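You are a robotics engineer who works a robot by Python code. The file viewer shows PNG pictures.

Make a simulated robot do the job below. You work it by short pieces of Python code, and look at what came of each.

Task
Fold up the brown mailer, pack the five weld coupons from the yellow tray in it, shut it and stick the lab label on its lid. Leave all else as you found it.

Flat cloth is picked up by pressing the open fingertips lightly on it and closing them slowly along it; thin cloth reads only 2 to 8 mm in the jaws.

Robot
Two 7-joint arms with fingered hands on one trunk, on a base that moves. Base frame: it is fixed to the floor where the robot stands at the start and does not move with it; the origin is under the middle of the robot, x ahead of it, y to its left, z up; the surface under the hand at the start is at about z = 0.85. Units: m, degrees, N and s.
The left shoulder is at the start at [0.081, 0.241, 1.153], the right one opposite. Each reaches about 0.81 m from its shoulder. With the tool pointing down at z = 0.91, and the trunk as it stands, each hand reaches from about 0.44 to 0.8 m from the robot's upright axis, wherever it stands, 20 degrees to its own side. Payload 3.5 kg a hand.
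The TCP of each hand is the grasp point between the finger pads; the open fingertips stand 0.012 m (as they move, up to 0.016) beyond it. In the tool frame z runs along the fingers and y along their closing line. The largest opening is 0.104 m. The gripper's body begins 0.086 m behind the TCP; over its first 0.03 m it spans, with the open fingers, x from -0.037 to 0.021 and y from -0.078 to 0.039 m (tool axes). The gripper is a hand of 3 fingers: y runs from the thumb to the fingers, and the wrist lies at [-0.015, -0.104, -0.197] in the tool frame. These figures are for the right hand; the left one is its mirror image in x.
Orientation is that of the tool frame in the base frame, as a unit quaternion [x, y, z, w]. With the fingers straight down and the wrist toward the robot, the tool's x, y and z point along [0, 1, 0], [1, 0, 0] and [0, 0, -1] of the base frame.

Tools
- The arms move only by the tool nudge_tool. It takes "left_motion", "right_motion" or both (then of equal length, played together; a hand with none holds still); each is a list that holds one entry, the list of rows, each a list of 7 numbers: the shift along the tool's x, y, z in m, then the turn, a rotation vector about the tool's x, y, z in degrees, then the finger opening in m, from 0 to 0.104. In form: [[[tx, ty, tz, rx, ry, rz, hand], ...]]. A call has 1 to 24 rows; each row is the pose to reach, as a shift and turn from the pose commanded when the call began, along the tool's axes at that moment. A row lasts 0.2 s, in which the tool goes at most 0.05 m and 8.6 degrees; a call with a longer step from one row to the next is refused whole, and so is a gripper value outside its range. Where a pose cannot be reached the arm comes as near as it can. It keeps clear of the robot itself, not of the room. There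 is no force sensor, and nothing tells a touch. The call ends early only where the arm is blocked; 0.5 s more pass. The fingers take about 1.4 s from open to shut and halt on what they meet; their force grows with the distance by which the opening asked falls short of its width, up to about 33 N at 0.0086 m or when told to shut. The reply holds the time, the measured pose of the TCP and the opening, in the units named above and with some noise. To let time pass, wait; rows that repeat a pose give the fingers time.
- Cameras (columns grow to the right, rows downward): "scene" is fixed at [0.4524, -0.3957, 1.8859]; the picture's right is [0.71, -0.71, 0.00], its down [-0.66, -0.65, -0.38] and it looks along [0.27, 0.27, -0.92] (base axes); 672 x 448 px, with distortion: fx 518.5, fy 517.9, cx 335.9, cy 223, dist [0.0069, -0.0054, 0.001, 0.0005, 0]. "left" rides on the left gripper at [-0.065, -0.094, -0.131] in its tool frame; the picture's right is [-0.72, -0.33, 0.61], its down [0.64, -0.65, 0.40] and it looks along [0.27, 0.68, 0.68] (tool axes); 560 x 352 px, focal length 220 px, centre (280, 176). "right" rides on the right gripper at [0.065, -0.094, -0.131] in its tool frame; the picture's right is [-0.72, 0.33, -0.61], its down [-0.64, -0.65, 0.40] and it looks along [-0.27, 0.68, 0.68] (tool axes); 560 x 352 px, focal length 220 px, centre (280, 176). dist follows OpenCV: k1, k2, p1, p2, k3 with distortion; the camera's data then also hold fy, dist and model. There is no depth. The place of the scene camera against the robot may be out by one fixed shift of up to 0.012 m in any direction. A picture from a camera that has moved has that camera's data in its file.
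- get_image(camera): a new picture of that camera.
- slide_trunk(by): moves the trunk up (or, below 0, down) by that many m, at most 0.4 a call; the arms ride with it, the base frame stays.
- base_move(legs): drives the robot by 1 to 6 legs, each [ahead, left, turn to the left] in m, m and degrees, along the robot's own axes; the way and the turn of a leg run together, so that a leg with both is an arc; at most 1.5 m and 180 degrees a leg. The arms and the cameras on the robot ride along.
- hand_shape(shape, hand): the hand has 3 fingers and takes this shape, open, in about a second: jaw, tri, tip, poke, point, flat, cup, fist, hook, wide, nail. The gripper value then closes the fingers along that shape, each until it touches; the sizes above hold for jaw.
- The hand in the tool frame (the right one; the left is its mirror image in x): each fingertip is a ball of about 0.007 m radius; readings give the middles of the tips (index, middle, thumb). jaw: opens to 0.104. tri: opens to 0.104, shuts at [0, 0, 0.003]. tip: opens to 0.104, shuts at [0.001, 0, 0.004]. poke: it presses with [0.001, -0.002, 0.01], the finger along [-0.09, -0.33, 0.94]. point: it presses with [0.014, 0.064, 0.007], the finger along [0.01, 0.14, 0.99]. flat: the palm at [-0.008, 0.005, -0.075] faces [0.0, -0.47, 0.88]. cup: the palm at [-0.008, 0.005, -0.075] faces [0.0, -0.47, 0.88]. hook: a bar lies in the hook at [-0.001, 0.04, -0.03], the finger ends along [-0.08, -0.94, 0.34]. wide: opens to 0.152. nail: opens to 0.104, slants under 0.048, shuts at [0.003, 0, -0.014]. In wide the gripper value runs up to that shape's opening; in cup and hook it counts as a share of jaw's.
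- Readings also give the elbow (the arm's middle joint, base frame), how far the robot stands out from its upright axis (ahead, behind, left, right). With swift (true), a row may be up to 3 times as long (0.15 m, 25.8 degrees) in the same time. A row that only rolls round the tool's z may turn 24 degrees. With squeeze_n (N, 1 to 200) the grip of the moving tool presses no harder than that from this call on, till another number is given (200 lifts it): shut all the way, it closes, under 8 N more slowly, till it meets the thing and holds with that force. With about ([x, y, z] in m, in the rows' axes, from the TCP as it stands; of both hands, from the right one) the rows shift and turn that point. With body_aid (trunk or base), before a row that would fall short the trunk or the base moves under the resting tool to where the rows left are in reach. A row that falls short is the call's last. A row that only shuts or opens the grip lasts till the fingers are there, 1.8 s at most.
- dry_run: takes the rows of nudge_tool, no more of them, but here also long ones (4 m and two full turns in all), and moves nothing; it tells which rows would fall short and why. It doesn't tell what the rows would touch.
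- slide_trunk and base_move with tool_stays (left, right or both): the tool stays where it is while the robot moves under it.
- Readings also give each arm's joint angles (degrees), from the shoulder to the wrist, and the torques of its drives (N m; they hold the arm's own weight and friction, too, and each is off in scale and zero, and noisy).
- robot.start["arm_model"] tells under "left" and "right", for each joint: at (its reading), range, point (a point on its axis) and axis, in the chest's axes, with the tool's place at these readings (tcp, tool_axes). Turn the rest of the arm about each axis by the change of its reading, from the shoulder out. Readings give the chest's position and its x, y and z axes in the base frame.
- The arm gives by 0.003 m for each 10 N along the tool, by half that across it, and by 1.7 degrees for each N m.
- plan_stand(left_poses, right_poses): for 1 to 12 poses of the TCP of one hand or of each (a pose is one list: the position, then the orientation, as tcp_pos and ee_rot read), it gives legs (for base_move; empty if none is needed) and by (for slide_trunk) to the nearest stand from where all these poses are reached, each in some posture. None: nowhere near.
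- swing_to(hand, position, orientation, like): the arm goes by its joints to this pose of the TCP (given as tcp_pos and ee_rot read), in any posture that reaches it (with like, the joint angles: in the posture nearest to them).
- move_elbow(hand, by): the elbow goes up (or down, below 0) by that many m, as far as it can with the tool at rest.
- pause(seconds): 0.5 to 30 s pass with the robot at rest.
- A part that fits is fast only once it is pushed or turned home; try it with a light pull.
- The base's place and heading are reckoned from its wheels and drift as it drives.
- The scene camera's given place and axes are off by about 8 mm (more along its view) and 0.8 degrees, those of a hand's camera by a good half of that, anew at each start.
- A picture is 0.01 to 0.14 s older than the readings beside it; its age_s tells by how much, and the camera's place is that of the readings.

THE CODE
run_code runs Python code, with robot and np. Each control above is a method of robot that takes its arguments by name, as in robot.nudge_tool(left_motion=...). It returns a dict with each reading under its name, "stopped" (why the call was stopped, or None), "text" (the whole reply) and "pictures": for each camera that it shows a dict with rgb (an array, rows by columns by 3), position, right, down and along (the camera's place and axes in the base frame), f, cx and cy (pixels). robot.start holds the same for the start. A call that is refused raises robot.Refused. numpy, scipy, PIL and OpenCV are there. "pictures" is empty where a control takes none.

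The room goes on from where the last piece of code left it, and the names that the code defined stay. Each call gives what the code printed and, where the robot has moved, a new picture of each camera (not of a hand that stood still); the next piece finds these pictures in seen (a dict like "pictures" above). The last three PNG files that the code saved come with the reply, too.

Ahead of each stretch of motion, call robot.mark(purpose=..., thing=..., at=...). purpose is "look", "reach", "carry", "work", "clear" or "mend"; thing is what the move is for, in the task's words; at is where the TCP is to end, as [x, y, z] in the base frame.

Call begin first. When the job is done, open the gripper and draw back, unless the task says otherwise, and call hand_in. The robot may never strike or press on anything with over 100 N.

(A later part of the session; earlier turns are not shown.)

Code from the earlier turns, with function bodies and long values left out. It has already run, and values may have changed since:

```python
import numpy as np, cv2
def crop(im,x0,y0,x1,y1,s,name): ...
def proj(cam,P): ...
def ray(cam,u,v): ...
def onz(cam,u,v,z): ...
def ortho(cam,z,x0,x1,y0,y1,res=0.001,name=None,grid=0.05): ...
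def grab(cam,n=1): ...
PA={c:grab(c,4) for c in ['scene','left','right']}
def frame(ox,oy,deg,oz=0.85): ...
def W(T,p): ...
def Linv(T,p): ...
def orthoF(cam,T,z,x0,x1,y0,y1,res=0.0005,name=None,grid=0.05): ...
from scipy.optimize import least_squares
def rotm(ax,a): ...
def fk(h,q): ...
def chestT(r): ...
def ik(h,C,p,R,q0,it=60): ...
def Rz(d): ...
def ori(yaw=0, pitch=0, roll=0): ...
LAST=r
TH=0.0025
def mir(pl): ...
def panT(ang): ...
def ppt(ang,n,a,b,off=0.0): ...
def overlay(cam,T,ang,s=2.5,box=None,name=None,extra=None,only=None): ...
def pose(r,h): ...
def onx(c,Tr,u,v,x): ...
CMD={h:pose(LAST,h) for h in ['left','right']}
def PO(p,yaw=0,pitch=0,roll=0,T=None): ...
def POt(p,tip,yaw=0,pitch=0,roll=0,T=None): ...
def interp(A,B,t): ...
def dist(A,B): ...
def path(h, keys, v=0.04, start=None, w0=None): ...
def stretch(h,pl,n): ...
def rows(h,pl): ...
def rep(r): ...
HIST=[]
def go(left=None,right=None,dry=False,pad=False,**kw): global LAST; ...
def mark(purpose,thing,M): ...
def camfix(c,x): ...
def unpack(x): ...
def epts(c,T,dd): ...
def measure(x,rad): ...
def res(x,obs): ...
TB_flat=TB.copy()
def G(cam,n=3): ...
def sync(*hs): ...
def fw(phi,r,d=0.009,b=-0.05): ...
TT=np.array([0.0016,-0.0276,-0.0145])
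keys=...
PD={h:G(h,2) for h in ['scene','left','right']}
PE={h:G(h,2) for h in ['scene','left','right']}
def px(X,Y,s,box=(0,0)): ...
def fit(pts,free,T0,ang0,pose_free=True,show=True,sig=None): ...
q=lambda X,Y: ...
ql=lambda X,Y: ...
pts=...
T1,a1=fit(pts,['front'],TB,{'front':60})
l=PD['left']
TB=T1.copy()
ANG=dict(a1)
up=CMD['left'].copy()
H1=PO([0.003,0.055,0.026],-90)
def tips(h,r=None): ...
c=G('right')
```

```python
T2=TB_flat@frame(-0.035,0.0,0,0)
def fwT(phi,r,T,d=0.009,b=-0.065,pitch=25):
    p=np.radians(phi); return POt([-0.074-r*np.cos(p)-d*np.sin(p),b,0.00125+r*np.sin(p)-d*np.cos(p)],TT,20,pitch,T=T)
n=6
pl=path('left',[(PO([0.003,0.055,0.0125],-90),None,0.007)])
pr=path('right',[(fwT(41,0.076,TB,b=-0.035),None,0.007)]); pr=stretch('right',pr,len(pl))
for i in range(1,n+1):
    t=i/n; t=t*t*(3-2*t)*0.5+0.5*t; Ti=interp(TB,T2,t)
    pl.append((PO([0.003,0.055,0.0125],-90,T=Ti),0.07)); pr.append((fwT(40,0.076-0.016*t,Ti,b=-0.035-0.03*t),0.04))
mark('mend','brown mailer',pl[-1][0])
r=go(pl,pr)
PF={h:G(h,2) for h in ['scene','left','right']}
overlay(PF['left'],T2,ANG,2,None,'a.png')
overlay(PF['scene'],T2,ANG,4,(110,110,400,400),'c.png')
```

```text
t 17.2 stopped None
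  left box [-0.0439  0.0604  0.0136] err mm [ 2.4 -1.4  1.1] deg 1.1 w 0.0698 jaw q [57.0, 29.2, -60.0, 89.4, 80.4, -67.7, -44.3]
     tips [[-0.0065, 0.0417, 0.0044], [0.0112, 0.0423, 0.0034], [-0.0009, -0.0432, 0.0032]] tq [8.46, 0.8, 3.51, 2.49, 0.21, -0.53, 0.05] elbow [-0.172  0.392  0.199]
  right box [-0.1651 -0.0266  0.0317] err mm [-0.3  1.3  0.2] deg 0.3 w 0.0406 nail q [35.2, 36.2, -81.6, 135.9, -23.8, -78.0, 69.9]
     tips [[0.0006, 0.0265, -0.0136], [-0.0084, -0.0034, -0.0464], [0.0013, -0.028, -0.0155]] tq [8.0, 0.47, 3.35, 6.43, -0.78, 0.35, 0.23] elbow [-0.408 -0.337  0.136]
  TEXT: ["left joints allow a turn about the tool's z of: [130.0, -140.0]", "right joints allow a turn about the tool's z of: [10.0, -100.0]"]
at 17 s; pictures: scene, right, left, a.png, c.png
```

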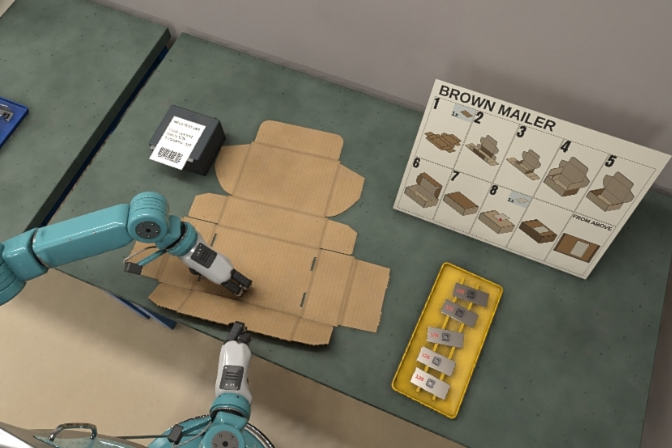

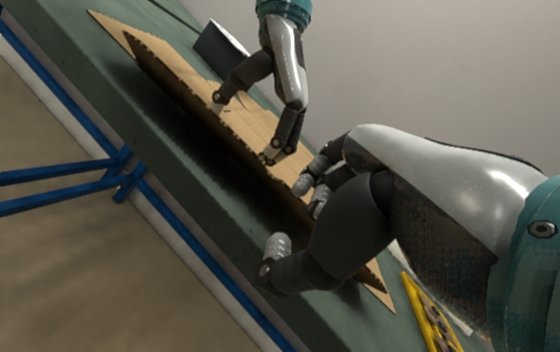

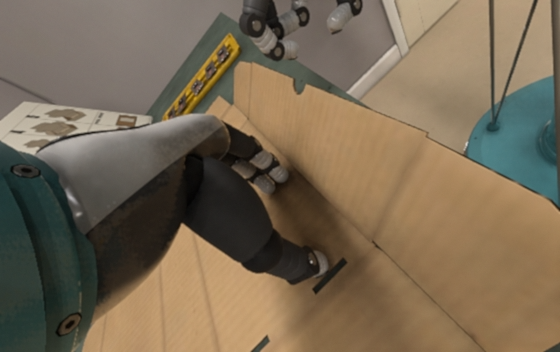

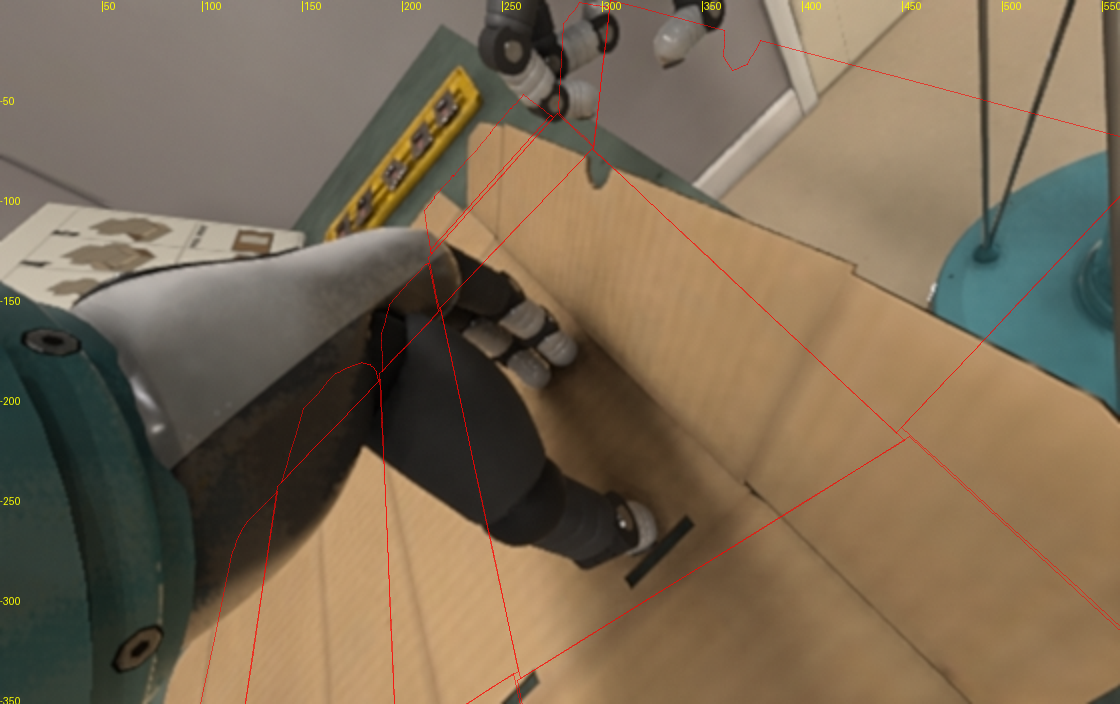

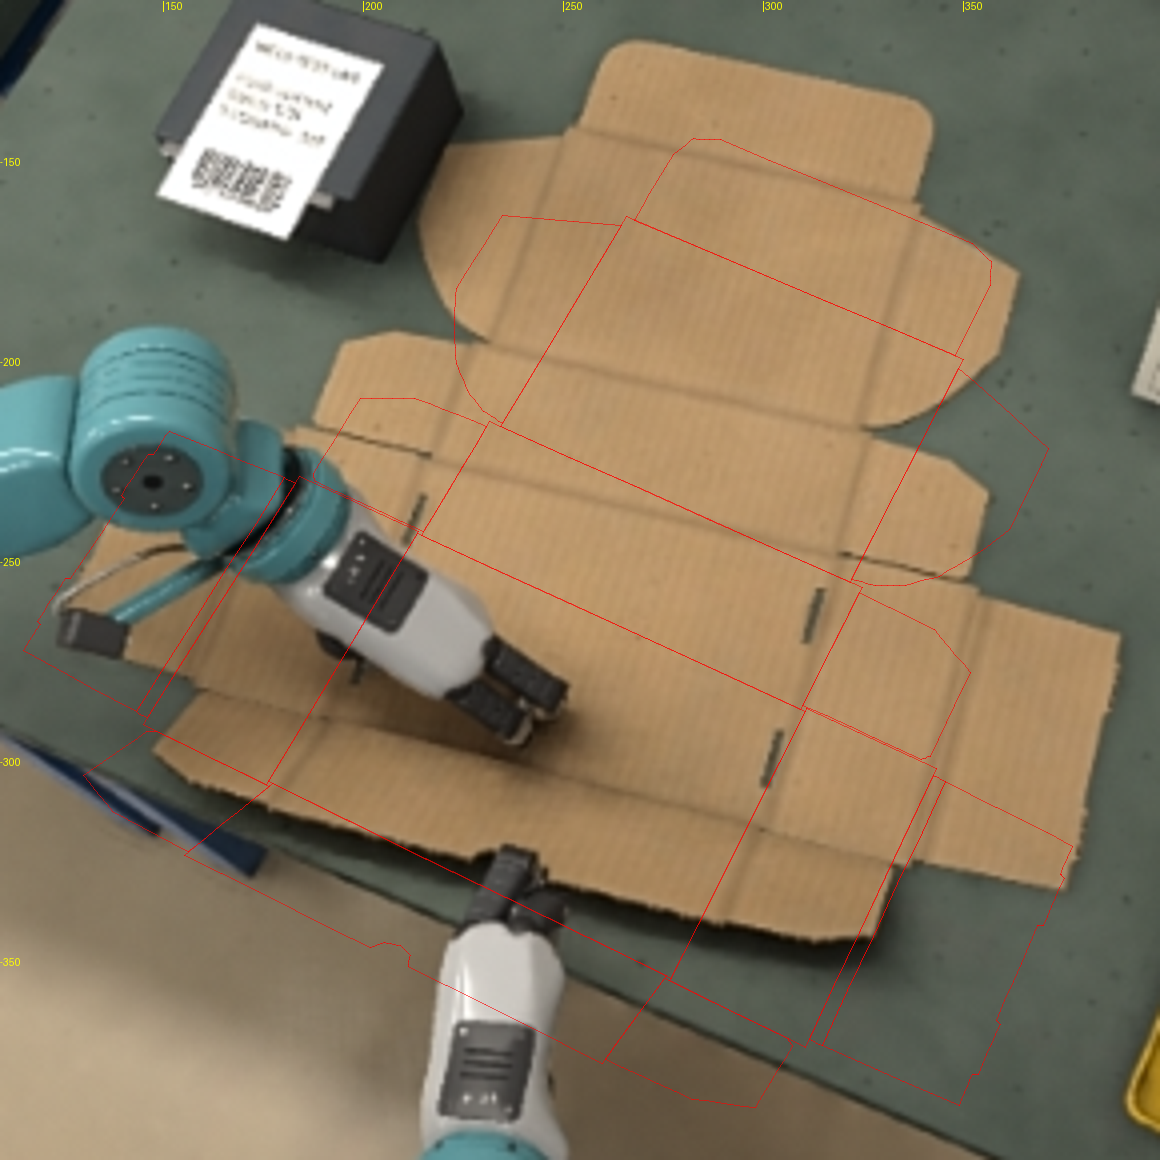

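```python
c=PF['scene']; q=lambda X,Y:px(X,Y,4,(110,110)); l=PF['left']; ql=lambda X,Y:px(X,Y,2)
pts=[(c,'inR',0.0685,-0.266,q(1121,633)),(c,'inR',-0.0685,-0.266,q(1066,889)),(c,'duR',0.262,-0.169,q(1019,272)),(c,'lid',0.291,0.105,q(567,128)),
 (c,'base',0.039,-0.1095,q(814,615)),(c,'base',-0.039,-0.1095,q(772,758)),(c,'base',0.039,0.1095,q(414,520)),
 (l,'base',-0.039,0.1095,ql(659,552)),
 (c,'feR',-0.129,-0.1825,q(874,936)),(c,'feL',-0.129,0.1825,q(153,749)),(l,'front',-0.147,0.112,ql(857,263))]
TB,ANG=fit(pts,['front'],TB,ANG)
xr,yr,hr=LAST['robot x, y, heading']; Tn=frame(xr,yr,hr,0); Tt=TB@frame(-0.45,0,0,0); Tt[2,3]=0
D=np.linalg.inv(Tn)@Tt; th=np.arctan2(D[1,0],D[0,0])
M=np.array([[np.sin(th),-(1-np.cos(th))],[1-np.cos(th),np.sin(th)]])/th; leg=np.linalg.solve(M,D[:2,3]); print(leg,np.degrees(th))
Tv=Tn@np.linalg.inv(Tt)@TB   # where the box will be, relative to the robot as it stands now
Lp=PO([0.003,0.055,0.03],-90,T=Tv); Rp=POt([-0.142,-0.07,0.034],TT,40,30,T=Tv)
upL=CMD['left'].copy(); upL[2,3]+=0.012
pl=path('left',[(upL,None),(Lp,None,0.01)]); pr=path('right',[(Rp,None,0.01)])
go(pl,pr,dry=True)
print(Linv(TB,Lp[:3,3]),Linv(TB,Rp[:3,3]))
```

```text
shift [ 2.7  0.5 -0.1] {'front': np.float64(34.5)} res [[-0.7, -0.0], [-0.9, -0.1], [-0.1, 0.5], [0.1, 0.0], [-0.2, 0.1], [0.4, -0.2], [0.3, 0.1], [0.0, 0.1], [-0.2, 0.2], [0.2, 1.5], [-0.3, 0.1]]
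[ 0.0792972  -0.08017941] 10.98575437717047
4 rows; every row is in reach
left fingertips at the last pose, as now bent (base frame): [[0.495, -0.074, 0.875], [0.511, -0.068, 0.875], [0.469, 0.007, 0.876]]
right fingertips at the last pose, as now bent (base frame): [[0.417, -0.159, 0.913], [0.404, -0.201, 0.926], [0.393, -0.201, 0.887]]
[-0.06596938  0.05493409  0.03      ] [-0.20411411 -0.0264328   0.03524263]
at 17 s; pictures: scene
```

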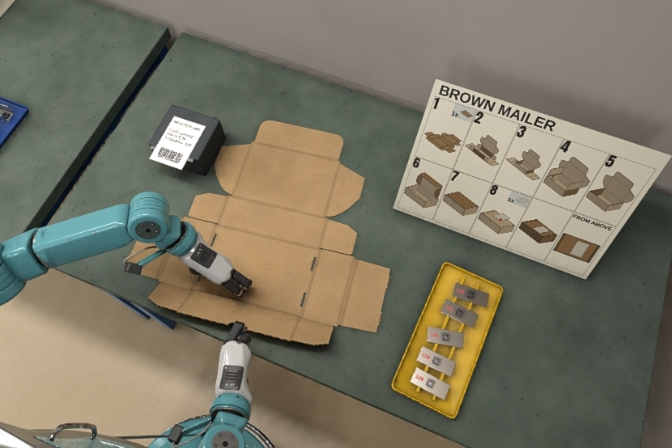

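```python
upL=CMD['left'].copy(); upL[2,3]+=0.016
Rp=POt([-0.145,-0.07,0.030],TT,40,30,T=Tv)
mark('mend','brown mailer',PO([0.02,0.055,0.03],-90))
r=go(path('left',[(upL,None)]),path('right',[(Rp,None,0.01)]))
r=robot.base_move(legs=[[float(leg[0]),float(leg[1]),float(np.degrees(th))]]); LAST=r; sync(); rep(r); print(r['robot x, y, heading'],r['chest position'])
PG={h:G(h,3) for h in ['scene','left','right']}
overlay(PG['left'],TB,ANG,2,None,'a.png')
overlay(PG['right'],TB,ANG,2,None,'b.png')
overlay(PG['scene'],TB,ANG,4,(110,110,400,400),'c.png')
```

```text
t 18.6 stopped None
  left box [-0.048   0.0611  0.0274] err mm [ 1.1 -0.1 -1.1] deg 0.5 w 0.0704 jaw q [58.2, 29.5, -59.7, 90.9, 80.8, -69.6, -42.5]
     tips [[-0.0065, 0.0417, 0.0044], [0.0112, 0.0423, 0.0034], [-0.0004, -0.0433, 0.0026]] tq [11.77, 0.29, 5.81, 2.72, 0.41, 0.36, 0.0] elbow [-0.172  0.39   0.202]
  right box [-0.2068 -0.0247  0.0329] err mm [0.3 1.2 1.6] deg 0.1 w 0.0406 nail q [36.5, 51.4, -87.3, 139.4, -29.0, -51.1, 71.2]
     tips [[0.0006, 0.0265, -0.0136], [-0.0084, -0.0034, -0.0464], [0.0013, -0.028, -0.0155]] tq [5.84, 1.96, 3.55, 6.41, -0.8, 0.28, 0.24] elbow [-0.447 -0.394  0.179]
  TEXT: ["left joints allow a turn about the tool's z of: [140.0, -120.0]", "right joints allow a turn about the tool's z of: [10.0, -100.0]"]
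t 20.2 stopped None
  left box [0.0198 0.0655 0.0273] err mm [0. 0. 0.] deg 0.0 w 0.0704 jaw q [58.2, 29.6, -59.7, 91.0, 80.8, -69.6, -42.4]
     tips [[-0.0065, 0.0417, 0.0044], [0.0112, 0.0423, 0.0034], [-0.0004, -0.0433, 0.0026]] tq [12.01, 0.45, 5.85, 3.35, 0.37, 0.35, 0.03] elbow [-0.164  0.369  0.201]
  right box [-0.12   -0.0471  0.0312] err mm [0. 0. 0.] deg 0.0 w 0.0406 nail q [36.5, 51.3, -87.3, 139.2, -29.0, -51.1, 71.3]
     tips [[0.0006, 0.0265, -0.0136], [-0.0084, -0.0034, -0.0464], [0.0013, -0.028, -0.0155]] tq [6.21, 1.93, 3.66, 6.94, -0.71, 0.36, 0.3] elbow [-0.282 -0.456  0.18 ]
[0.1913, -0.2806, 32.1] [0.2231, -0.2589, 1.2162]
at 20 s; pictures: scene, right, left, a.png, b.png, c.png
```

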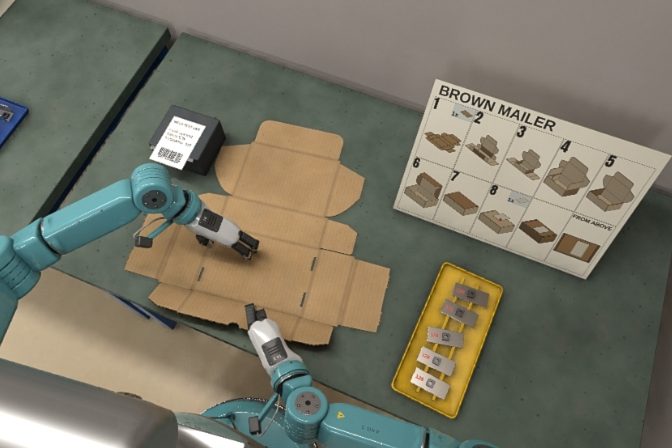

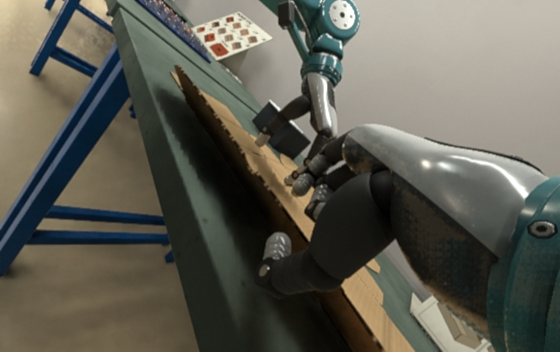

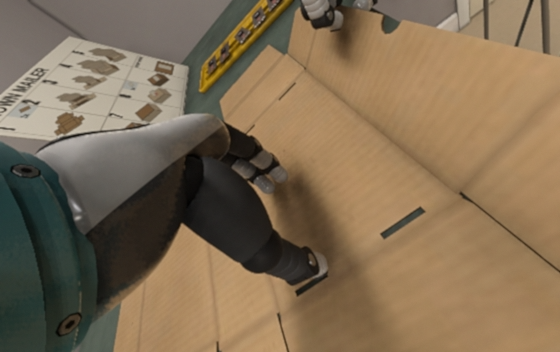

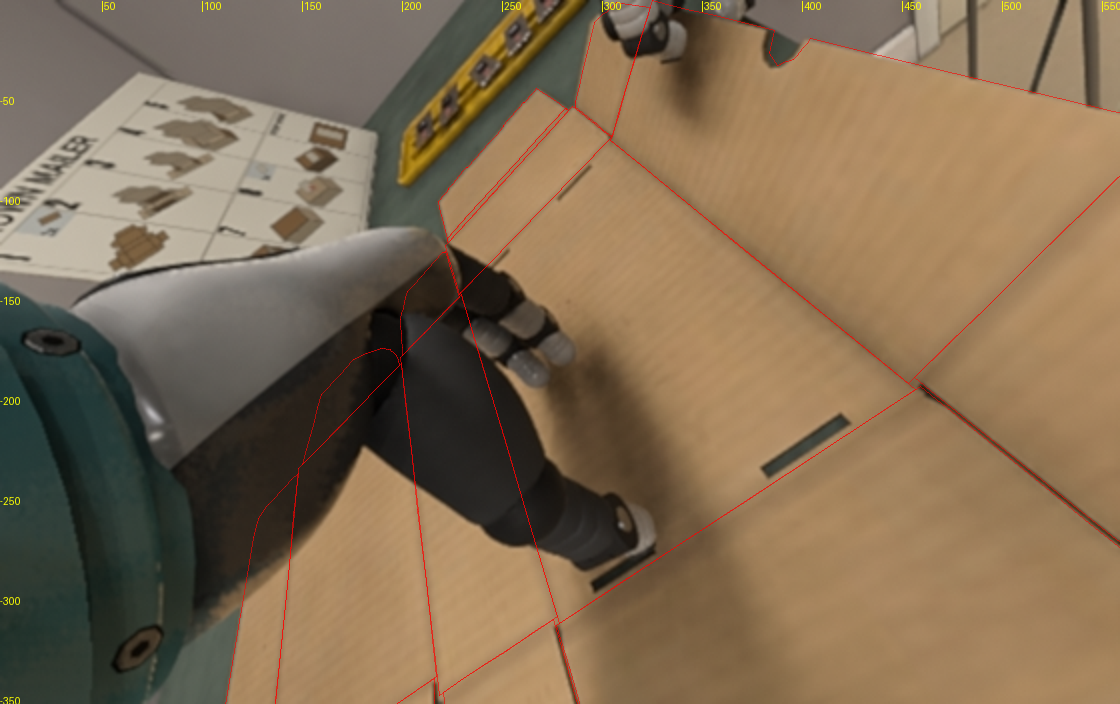

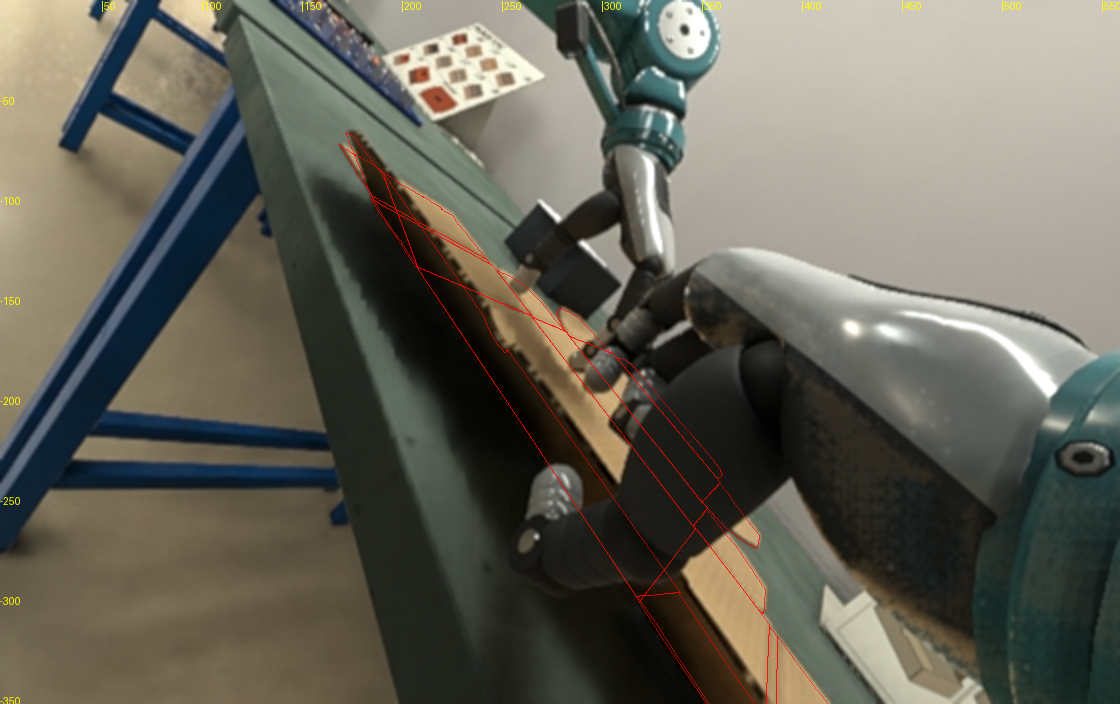

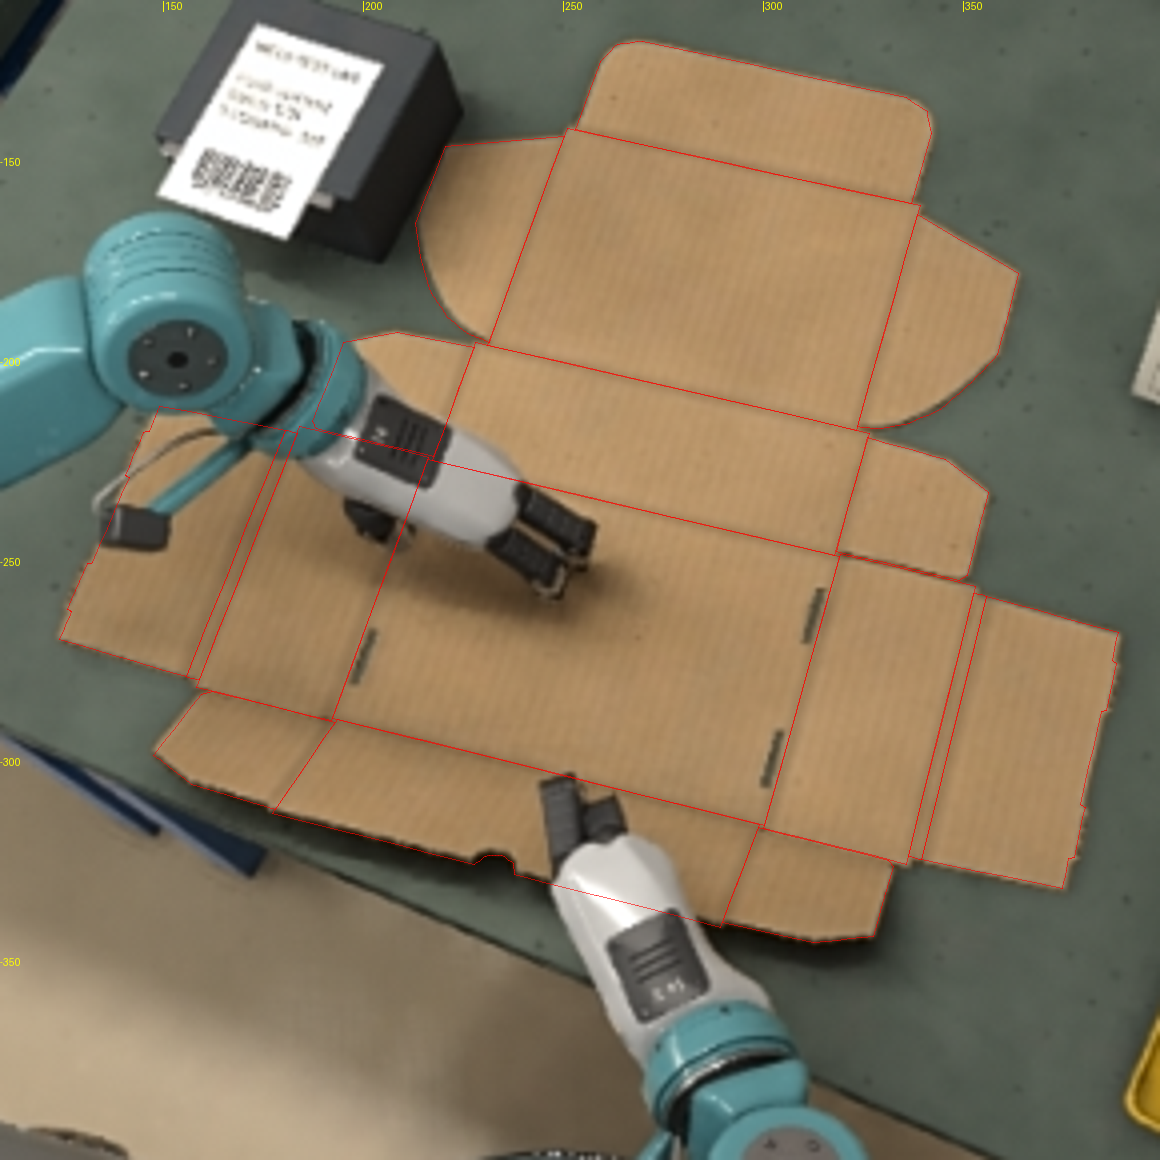

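```python
def fw(phi,r=0.058,d=0.009,b=-0.07,yaw=30,pitch=25):
    p=np.radians(phi); return POt([-0.074-r*np.cos(p)-d*np.sin(p),b,0.00125+r*np.sin(p)-d*np.cos(p)],TT,yaw,pitch)
HOLD=PO([0.003,0.055,0.0078],-90,-1.5)
mark('reach','brown mailer',HOLD)
r=go(path('left',[(PO([0.003,0.055,0.018],-90,-1.5),None,0.015),(HOLD,None,0.006)]),path('right',[(fw(31,0.06,yaw=40,pitch=30),None,0.008)]))
print(np.round(tips('left'),4))
keys=[(fw(p,0.058,yaw=40-10*min(1,(p-30)/60),pitch=30-8*min(1,(p-30)/90)),None,0.02) for p in (45,60,75,90,105,119,130)]
mark('work','brown mailer front wall',keys[-1][0])
r=go(None,path('right',keys))
PD={h:G(h,2) for h in ['scene','left','right']}
r=go(None,path('right',[(fw(p,0.058,pitch=23),None,0.02) for p in (115,98,82,72)]))
PE={h:G(h,2) for h in ['scene','left','right']}
overlay(PD['left'],TB,{'front':130},2,None,'a.png')
overlay(PE['left'],TB,{'front':90},2,None,'b.png')
overlay(PE['scene'],TB,{'front':90},4,(110,110,400,400),'c.png')
```

```text
t 21.5 stopped None
  left box [0.0032 0.0538 0.0135] err mm [ 0.2 -1.2  5.7] deg 1.1 w 0.0696 jaw q [56.3, 29.0, -61.1, 93.3, 77.9, -67.9, -40.1]
     tips [[-0.0065, 0.0417, 0.0044], [0.0109, 0.0411, 0.0033], [-0.0004, -0.0433, 0.0026]] tq [6.95, 1.41, 2.44, 1.4, -0.36, -0.5, -0.09] elbow [-0.166  0.367  0.193]
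  right box [-0.1046 -0.0519  0.0257] err mm [ 0.6 -0.7 -0. ] deg 0.2 w 0.0406 nail q [37.6, 51.7, -86.1, 136.5, -27.6, -48.0, 72.2]
     tips [[0.0006, 0.0265, -0.0136], [-0.0084, -0.0034, -0.0464], [0.0013, -0.028, -0.0155]] tq [6.81, 2.01, 3.75, 6.78, -0.72, 0.28, 0.28] elbow [-0.276 -0.459  0.182]
  TEXT: ["left joints allow a turn about the tool's z of: [140.0, -120.0]", "right joints allow a turn about the tool's z of: [30.0, -240.0]"]
[[-0.0032  0.0122  0.0087]
 [ 0.0142  0.0128  0.0099]
 [ 0.0028  0.0972  0.0112]]
t 23.5 stopped None
  left box [0.0052 0.0527 0.0131] err mm [ 2.2 -2.3  5.3] deg 1.4 w 0.0704 jaw q [56.2, 29.0, -61.0, 93.2, 77.8, -67.6, -40.3]
     tips [[-0.0065, 0.0417, 0.0044], [0.0115, 0.0436, 0.0037], [-0.0004, -0.0433, 0.0026]] tq [6.37, 1.44, 1.55, 1.27, -0.17, -0.92, -0.05] elbow [-0.167  0.364  0.194]
  right box [-0.0173 -0.0571  0.049 ] err mm [-1.3 -1.2  0.6] deg 0.1 w 0.0408 nail q [51.3, 43.7, -79.9, 129.9, -0.3, -60.0, 65.4]
     tips [[0.0006, 0.0265, -0.0136], [-0.0084, -0.0034, -0.0464], [0.0023, -0.0269, -0.0157]] tq [11.51, 1.27, 5.91, 3.15, -1.18, 0.28, 0.19] elbow [-0.217 -0.429  0.196]
  TEXT: ["right joints allow a turn about the tool's z of: [90.0, -70.0]"]
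t 25.0 stopped None
  left box [0.0055 0.0545 0.0127] err mm [ 2.5 -0.5  4.9] deg 1.4 w 0.0703 jaw q [56.3, 29.0, -61.0, 93.3, 77.8, -67.7, -40.2]
     tips [[-0.0065, 0.0417, 0.0044], [0.011, 0.0429, 0.0029], [-0.0004, -0.0433, 0.0026]] tq [7.12, 0.65, 2.08, 0.9, -0.27, -0.94, -0.02] elbow [-0.166  0.366  0.192]
  right box [-0.0724 -0.0565  0.0509] err mm [ 0.4 -0.6 -0.2] deg 0.2 w 0.0405 nail q [45.4, 45.5, -82.9, 139.2, -10.1, -66.7, 68.0]
     tips [[0.0006, 0.0265, -0.0136], [-0.0084, -0.0034, -0.0464], [0.0011, -0.0277, -0.0144]] tq [8.46, 1.91, 4.37, 5.7, -0.79, 0.55, 0.32] elbow [-0.24  -0.433  0.183]
  TEXT: ["right joints allow a turn about the tool's z of: [40.0, -80.0]"]
at 25 s; pictures: scene, right, left, a.png, b.png, c.png
```

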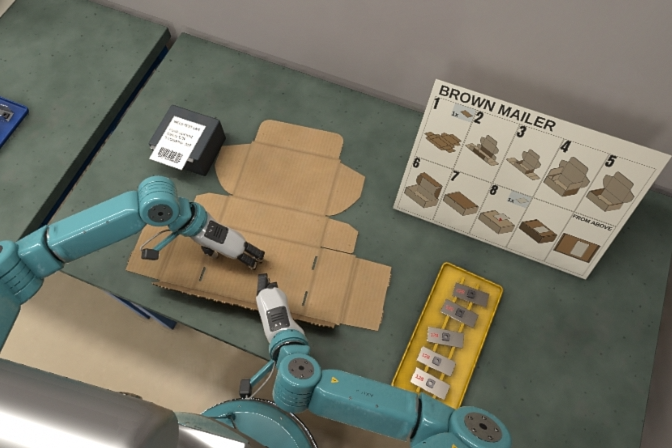

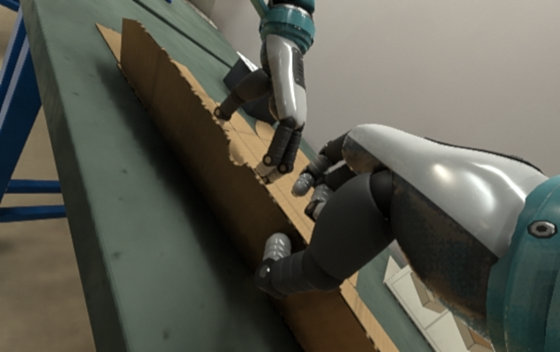

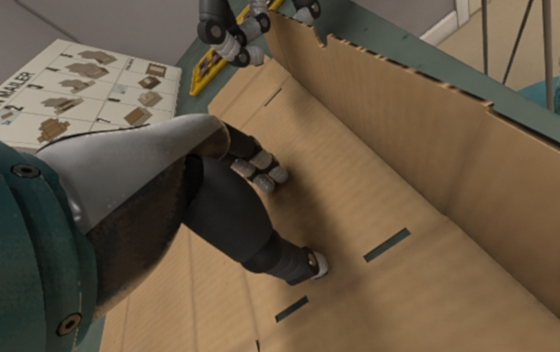

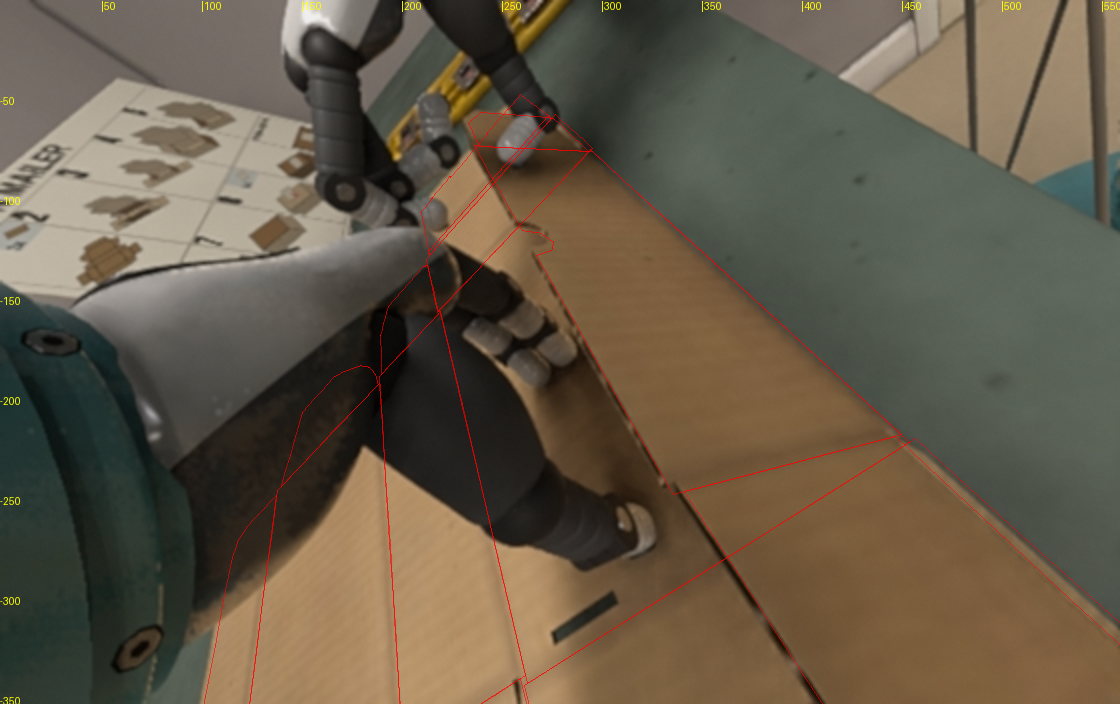

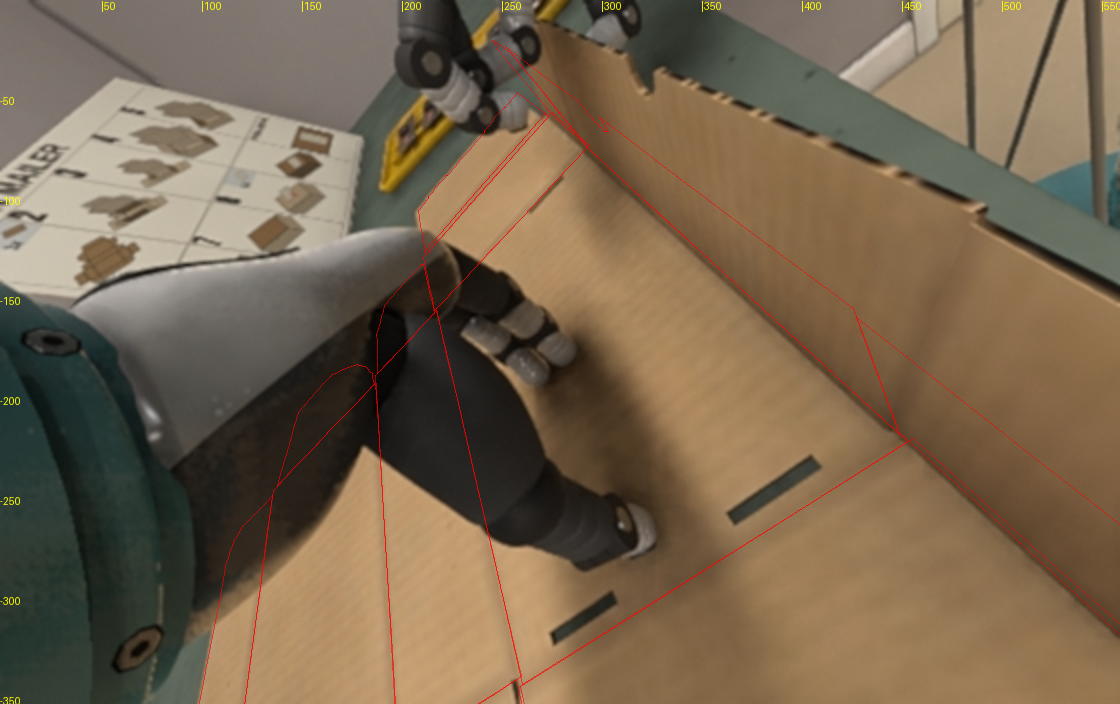

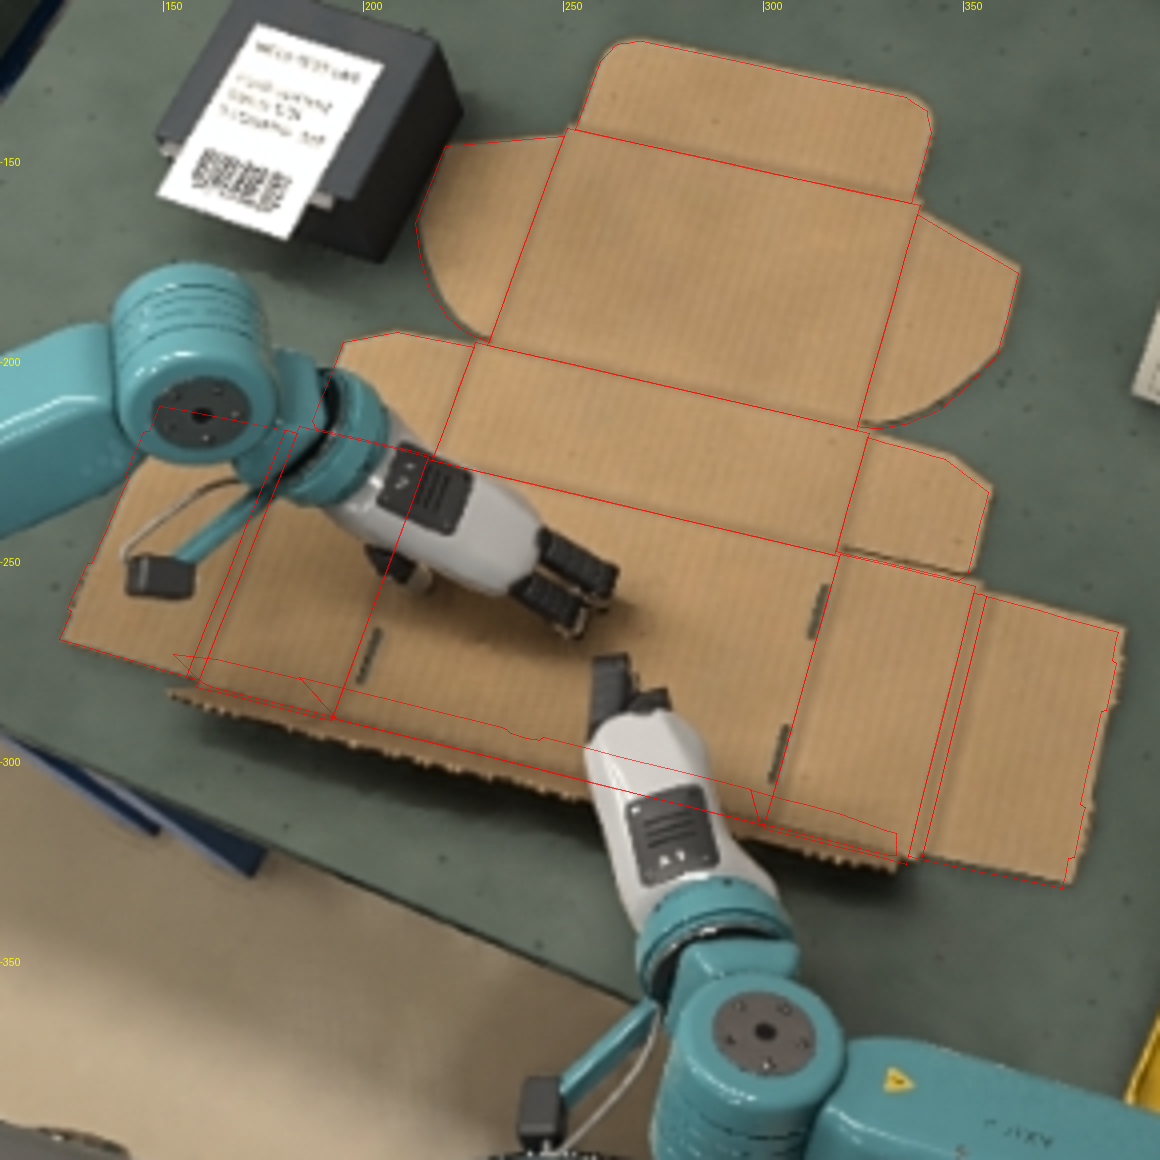

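```python
c=PE['scene']; q=lambda X,Y:px(X,Y,4,(110,110)); l=PE['left']; ql=lambda X,Y:px(X,Y,2)
pts=[(c,'inR',0.0685,-0.266,q(1125,628)),(c,'inR',-0.0685,-0.266,q(1072,884)),(c,'duR',0.262,-0.169,q(1021,267)),(c,'lid',0.291,0.105,q(569,127)),
 (c,'base',0.039,-0.1095,q(819,611)),(c,'base',-0.039,-0.1095,q(778,754)),(c,'base',-0.039,0.1095,q(369,656)),
 (l,'base',-0.039,0.1095,ql(774,490)),(l,'base',0.039,0.1095,ql(584,618)),
 (l,'front',-0.147,0.112,ql(984,207)),(l,'front',-0.147,0.01,ql(659,69))]
TB,ANG=fit(pts,['front'],TB,{'front':72})
l=PD['left']; _,aD=fit([(l,'front',-0.147,0.112,ql(664,482)),(l,'front',-0.147,0.01,ql(535,254))],['front'],TB,{'front':128},pose_free=False)
for rr,a in [(HIST[-2],aD),(HIST[-1],ANG)]:
    print(np.round(Linv(panT(a)['front'],tips('right',rr)[2]),4))
overlay(PE['right'],TB,ANG,6,(220,170,380,320),'a.png')
overlay(PE['left'],TB,ANG,8,(240,0,380,100),'b.png',extra=W(TB,tips('right')))
```

```text
shift [ 1.7 -2.3  0.3] {'front': np.float64(70.1)} res [[-0.5, -0.0], [-0.7, -0.1], [-0.0, 0.7], [-0.1, -0.1], [-0.2, 0.3], [0.4, -0.0], [0.4, -0.0], [-0.1, 1.4], [0.3, 0.4], [-0.4, -0.4], [-0.1, -1.3]]
shift [0. 0. 0.] {'front': np.float64(129.0)} res [[0.7, 1.3], [-1.5, -0.8]]
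[-0.1314 -0.068  -0.0108]
[-0.1325 -0.0682 -0.0074]
at 25 s; pictures: a.png, b.png
```

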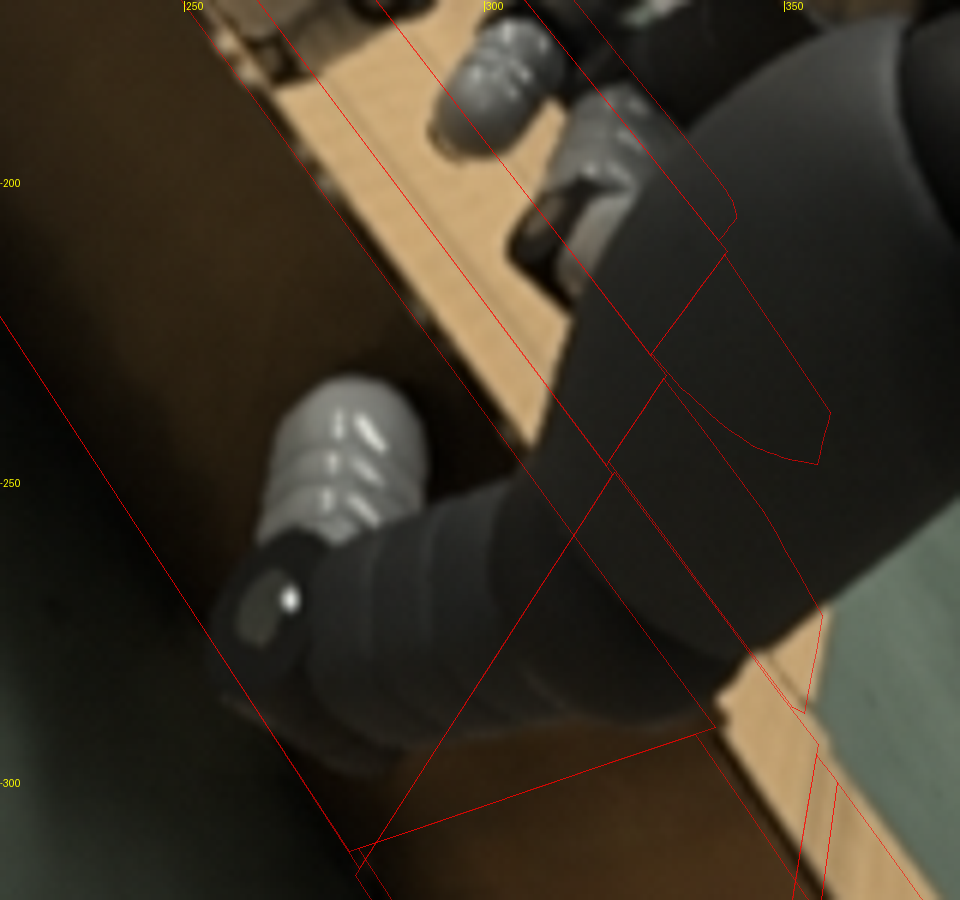

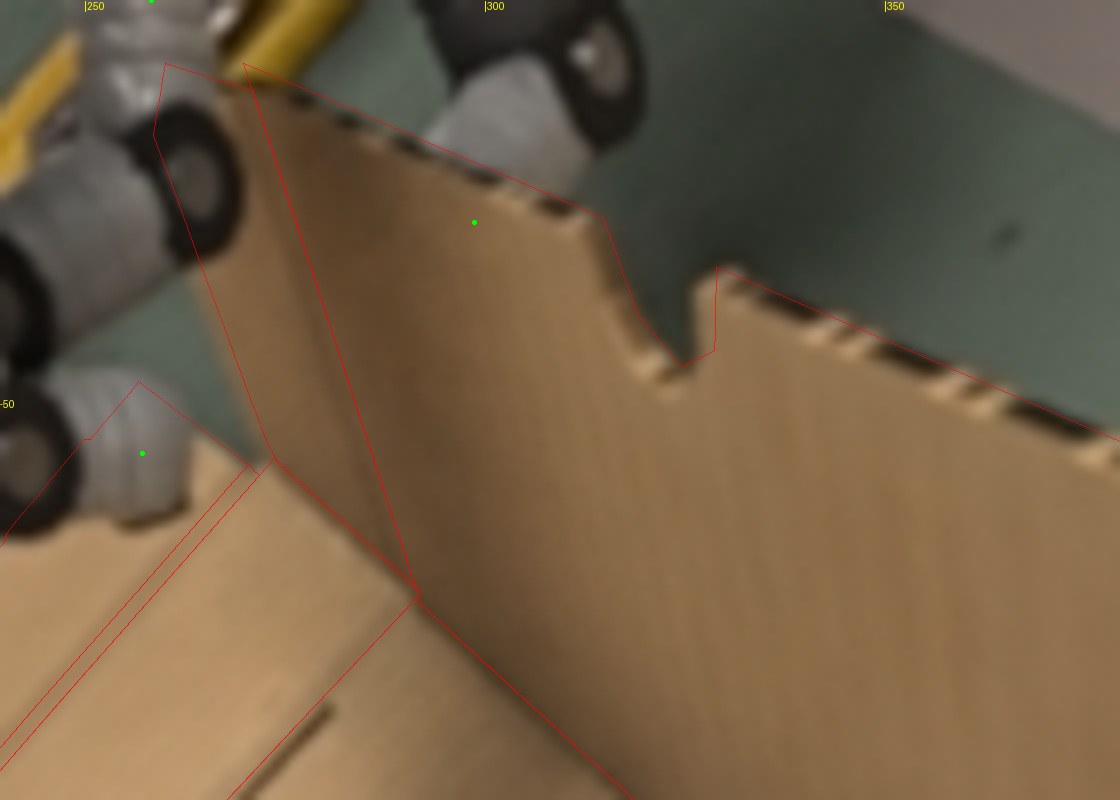

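```python
def fw2(p): return fw(p,0.058,d=0.009+0.002*min(1,max(0,(p-70)/50)),b=-0.068,pitch=23-10*min(1,max(0,(p-110)/55)))
mark('work','brown mailer front wall',fw2(172))
pr=path('right',[(fw2(p),None,0.02) for p in (88,104,118,130,134,138,144,150)])
L1=PO([0.006,0.055,0.019],-90,-1); L2=PO([0.028,0.055,0.024],-90,-1)
pl=[(CMD['left'],0.07)]*4+[(L1,0.07),(interp(L1,L2,0.5),0.07),(L2,0.07),(L2,0.07)]
print(len(pr),len(pl))
r=go(pl,pr)
c=G('left',2); overlay(c,TB,{'front':150},2,None,'a.png')
```

```text
8 8
t 27.1 stopped None
  left box [0.0281 0.0562 0.0247] err mm [0.1 1.2 0.7] deg 0.3 w 0.0698 jaw q [59.4, 26.1, -60.2, 86.8, 80.0, -70.1, -43.0]
     tips [[-0.0065, 0.0417, 0.0044], [0.0115, 0.0424, 0.0036], [-0.0004, -0.0433, 0.0026]] tq [11.92, 0.42, 5.73, 3.29, 0.29, 0.42, 0.04] elbow [-0.154  0.355  0.201]
  right box [-0.0006 -0.0537  0.0331] err mm [ 1.4  0.4 -0.2] deg 0.3 w 0.0418 nail q [56.0, 41.2, -80.7, 123.6, 10.6, -59.3, 61.5]
     tips [[0.0006, 0.0265, -0.0136], [-0.0084, -0.0034, -0.0464], [0.002, -0.0285, -0.016]] tq [11.73, 1.01, 5.52, 5.11, -0.75, 0.6, 0.3] elbow [-0.203 -0.417  0.207]
  TEXT: ["left joints allow a turn about the tool's z of: [130.0, -130.0]", "right joints allow a turn about the tool's z of: [70.0, -50.0]"]
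at 27 s; pictures: scene, right, left, a.png
```

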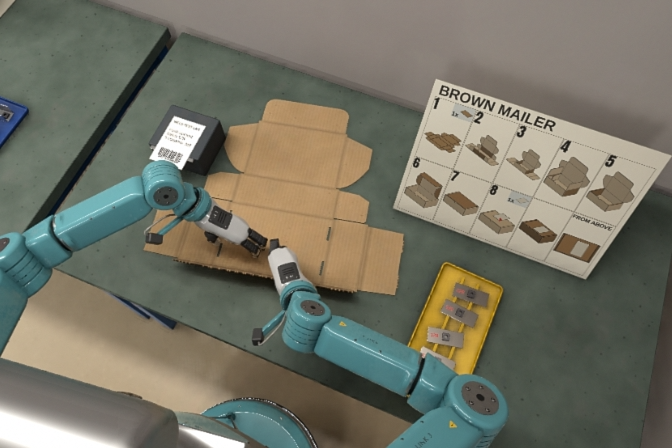

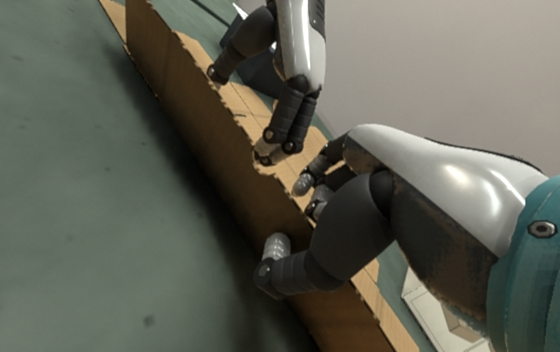

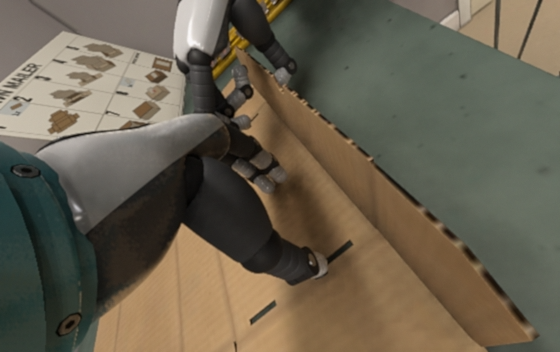

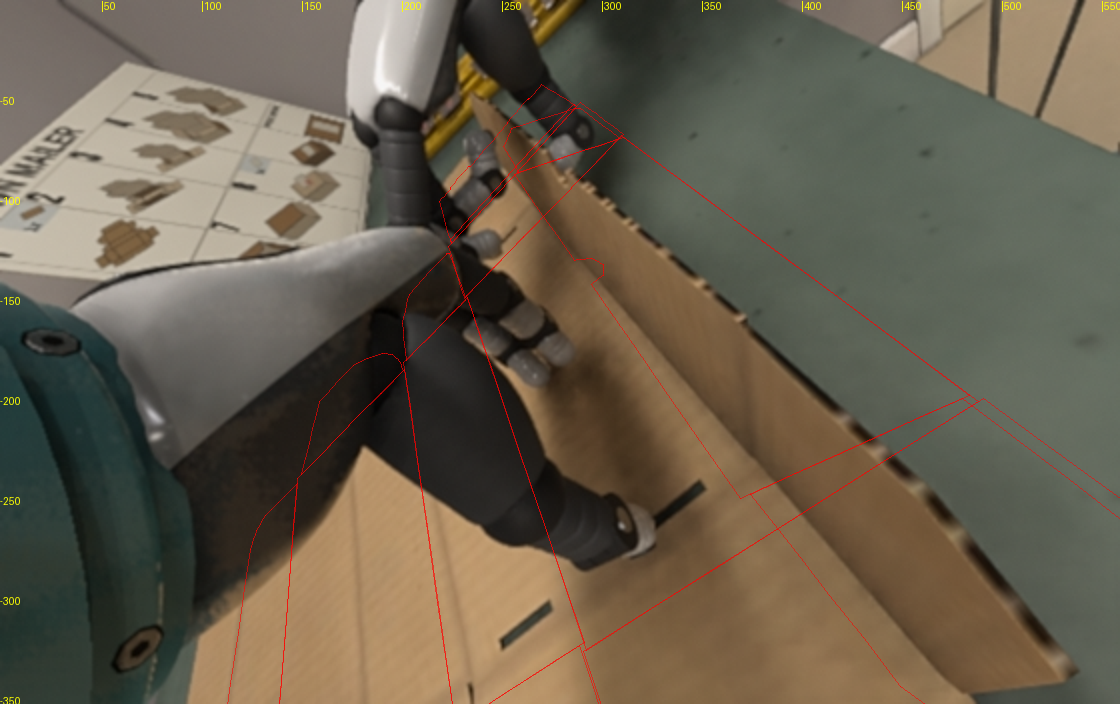

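```python
PH={h:G(h,3) for h in ['scene','left','right']}
overlay(PH['scene'],TB,None,4,(120,80,420,340),'c.png')
overlay(PH['left'],TB,None,2.5,None,'a.png')
d=np.abs(PH['scene']['rgb'].astype(int)-PA['scene']['rgb'].astype(int)).sum(2)
crop(np.clip(d*2,0,255).astype(np.uint8),120,80,260,200,5,'b.png')
```

```text
at 27 s; pictures: c.png, a.png, b.png
```

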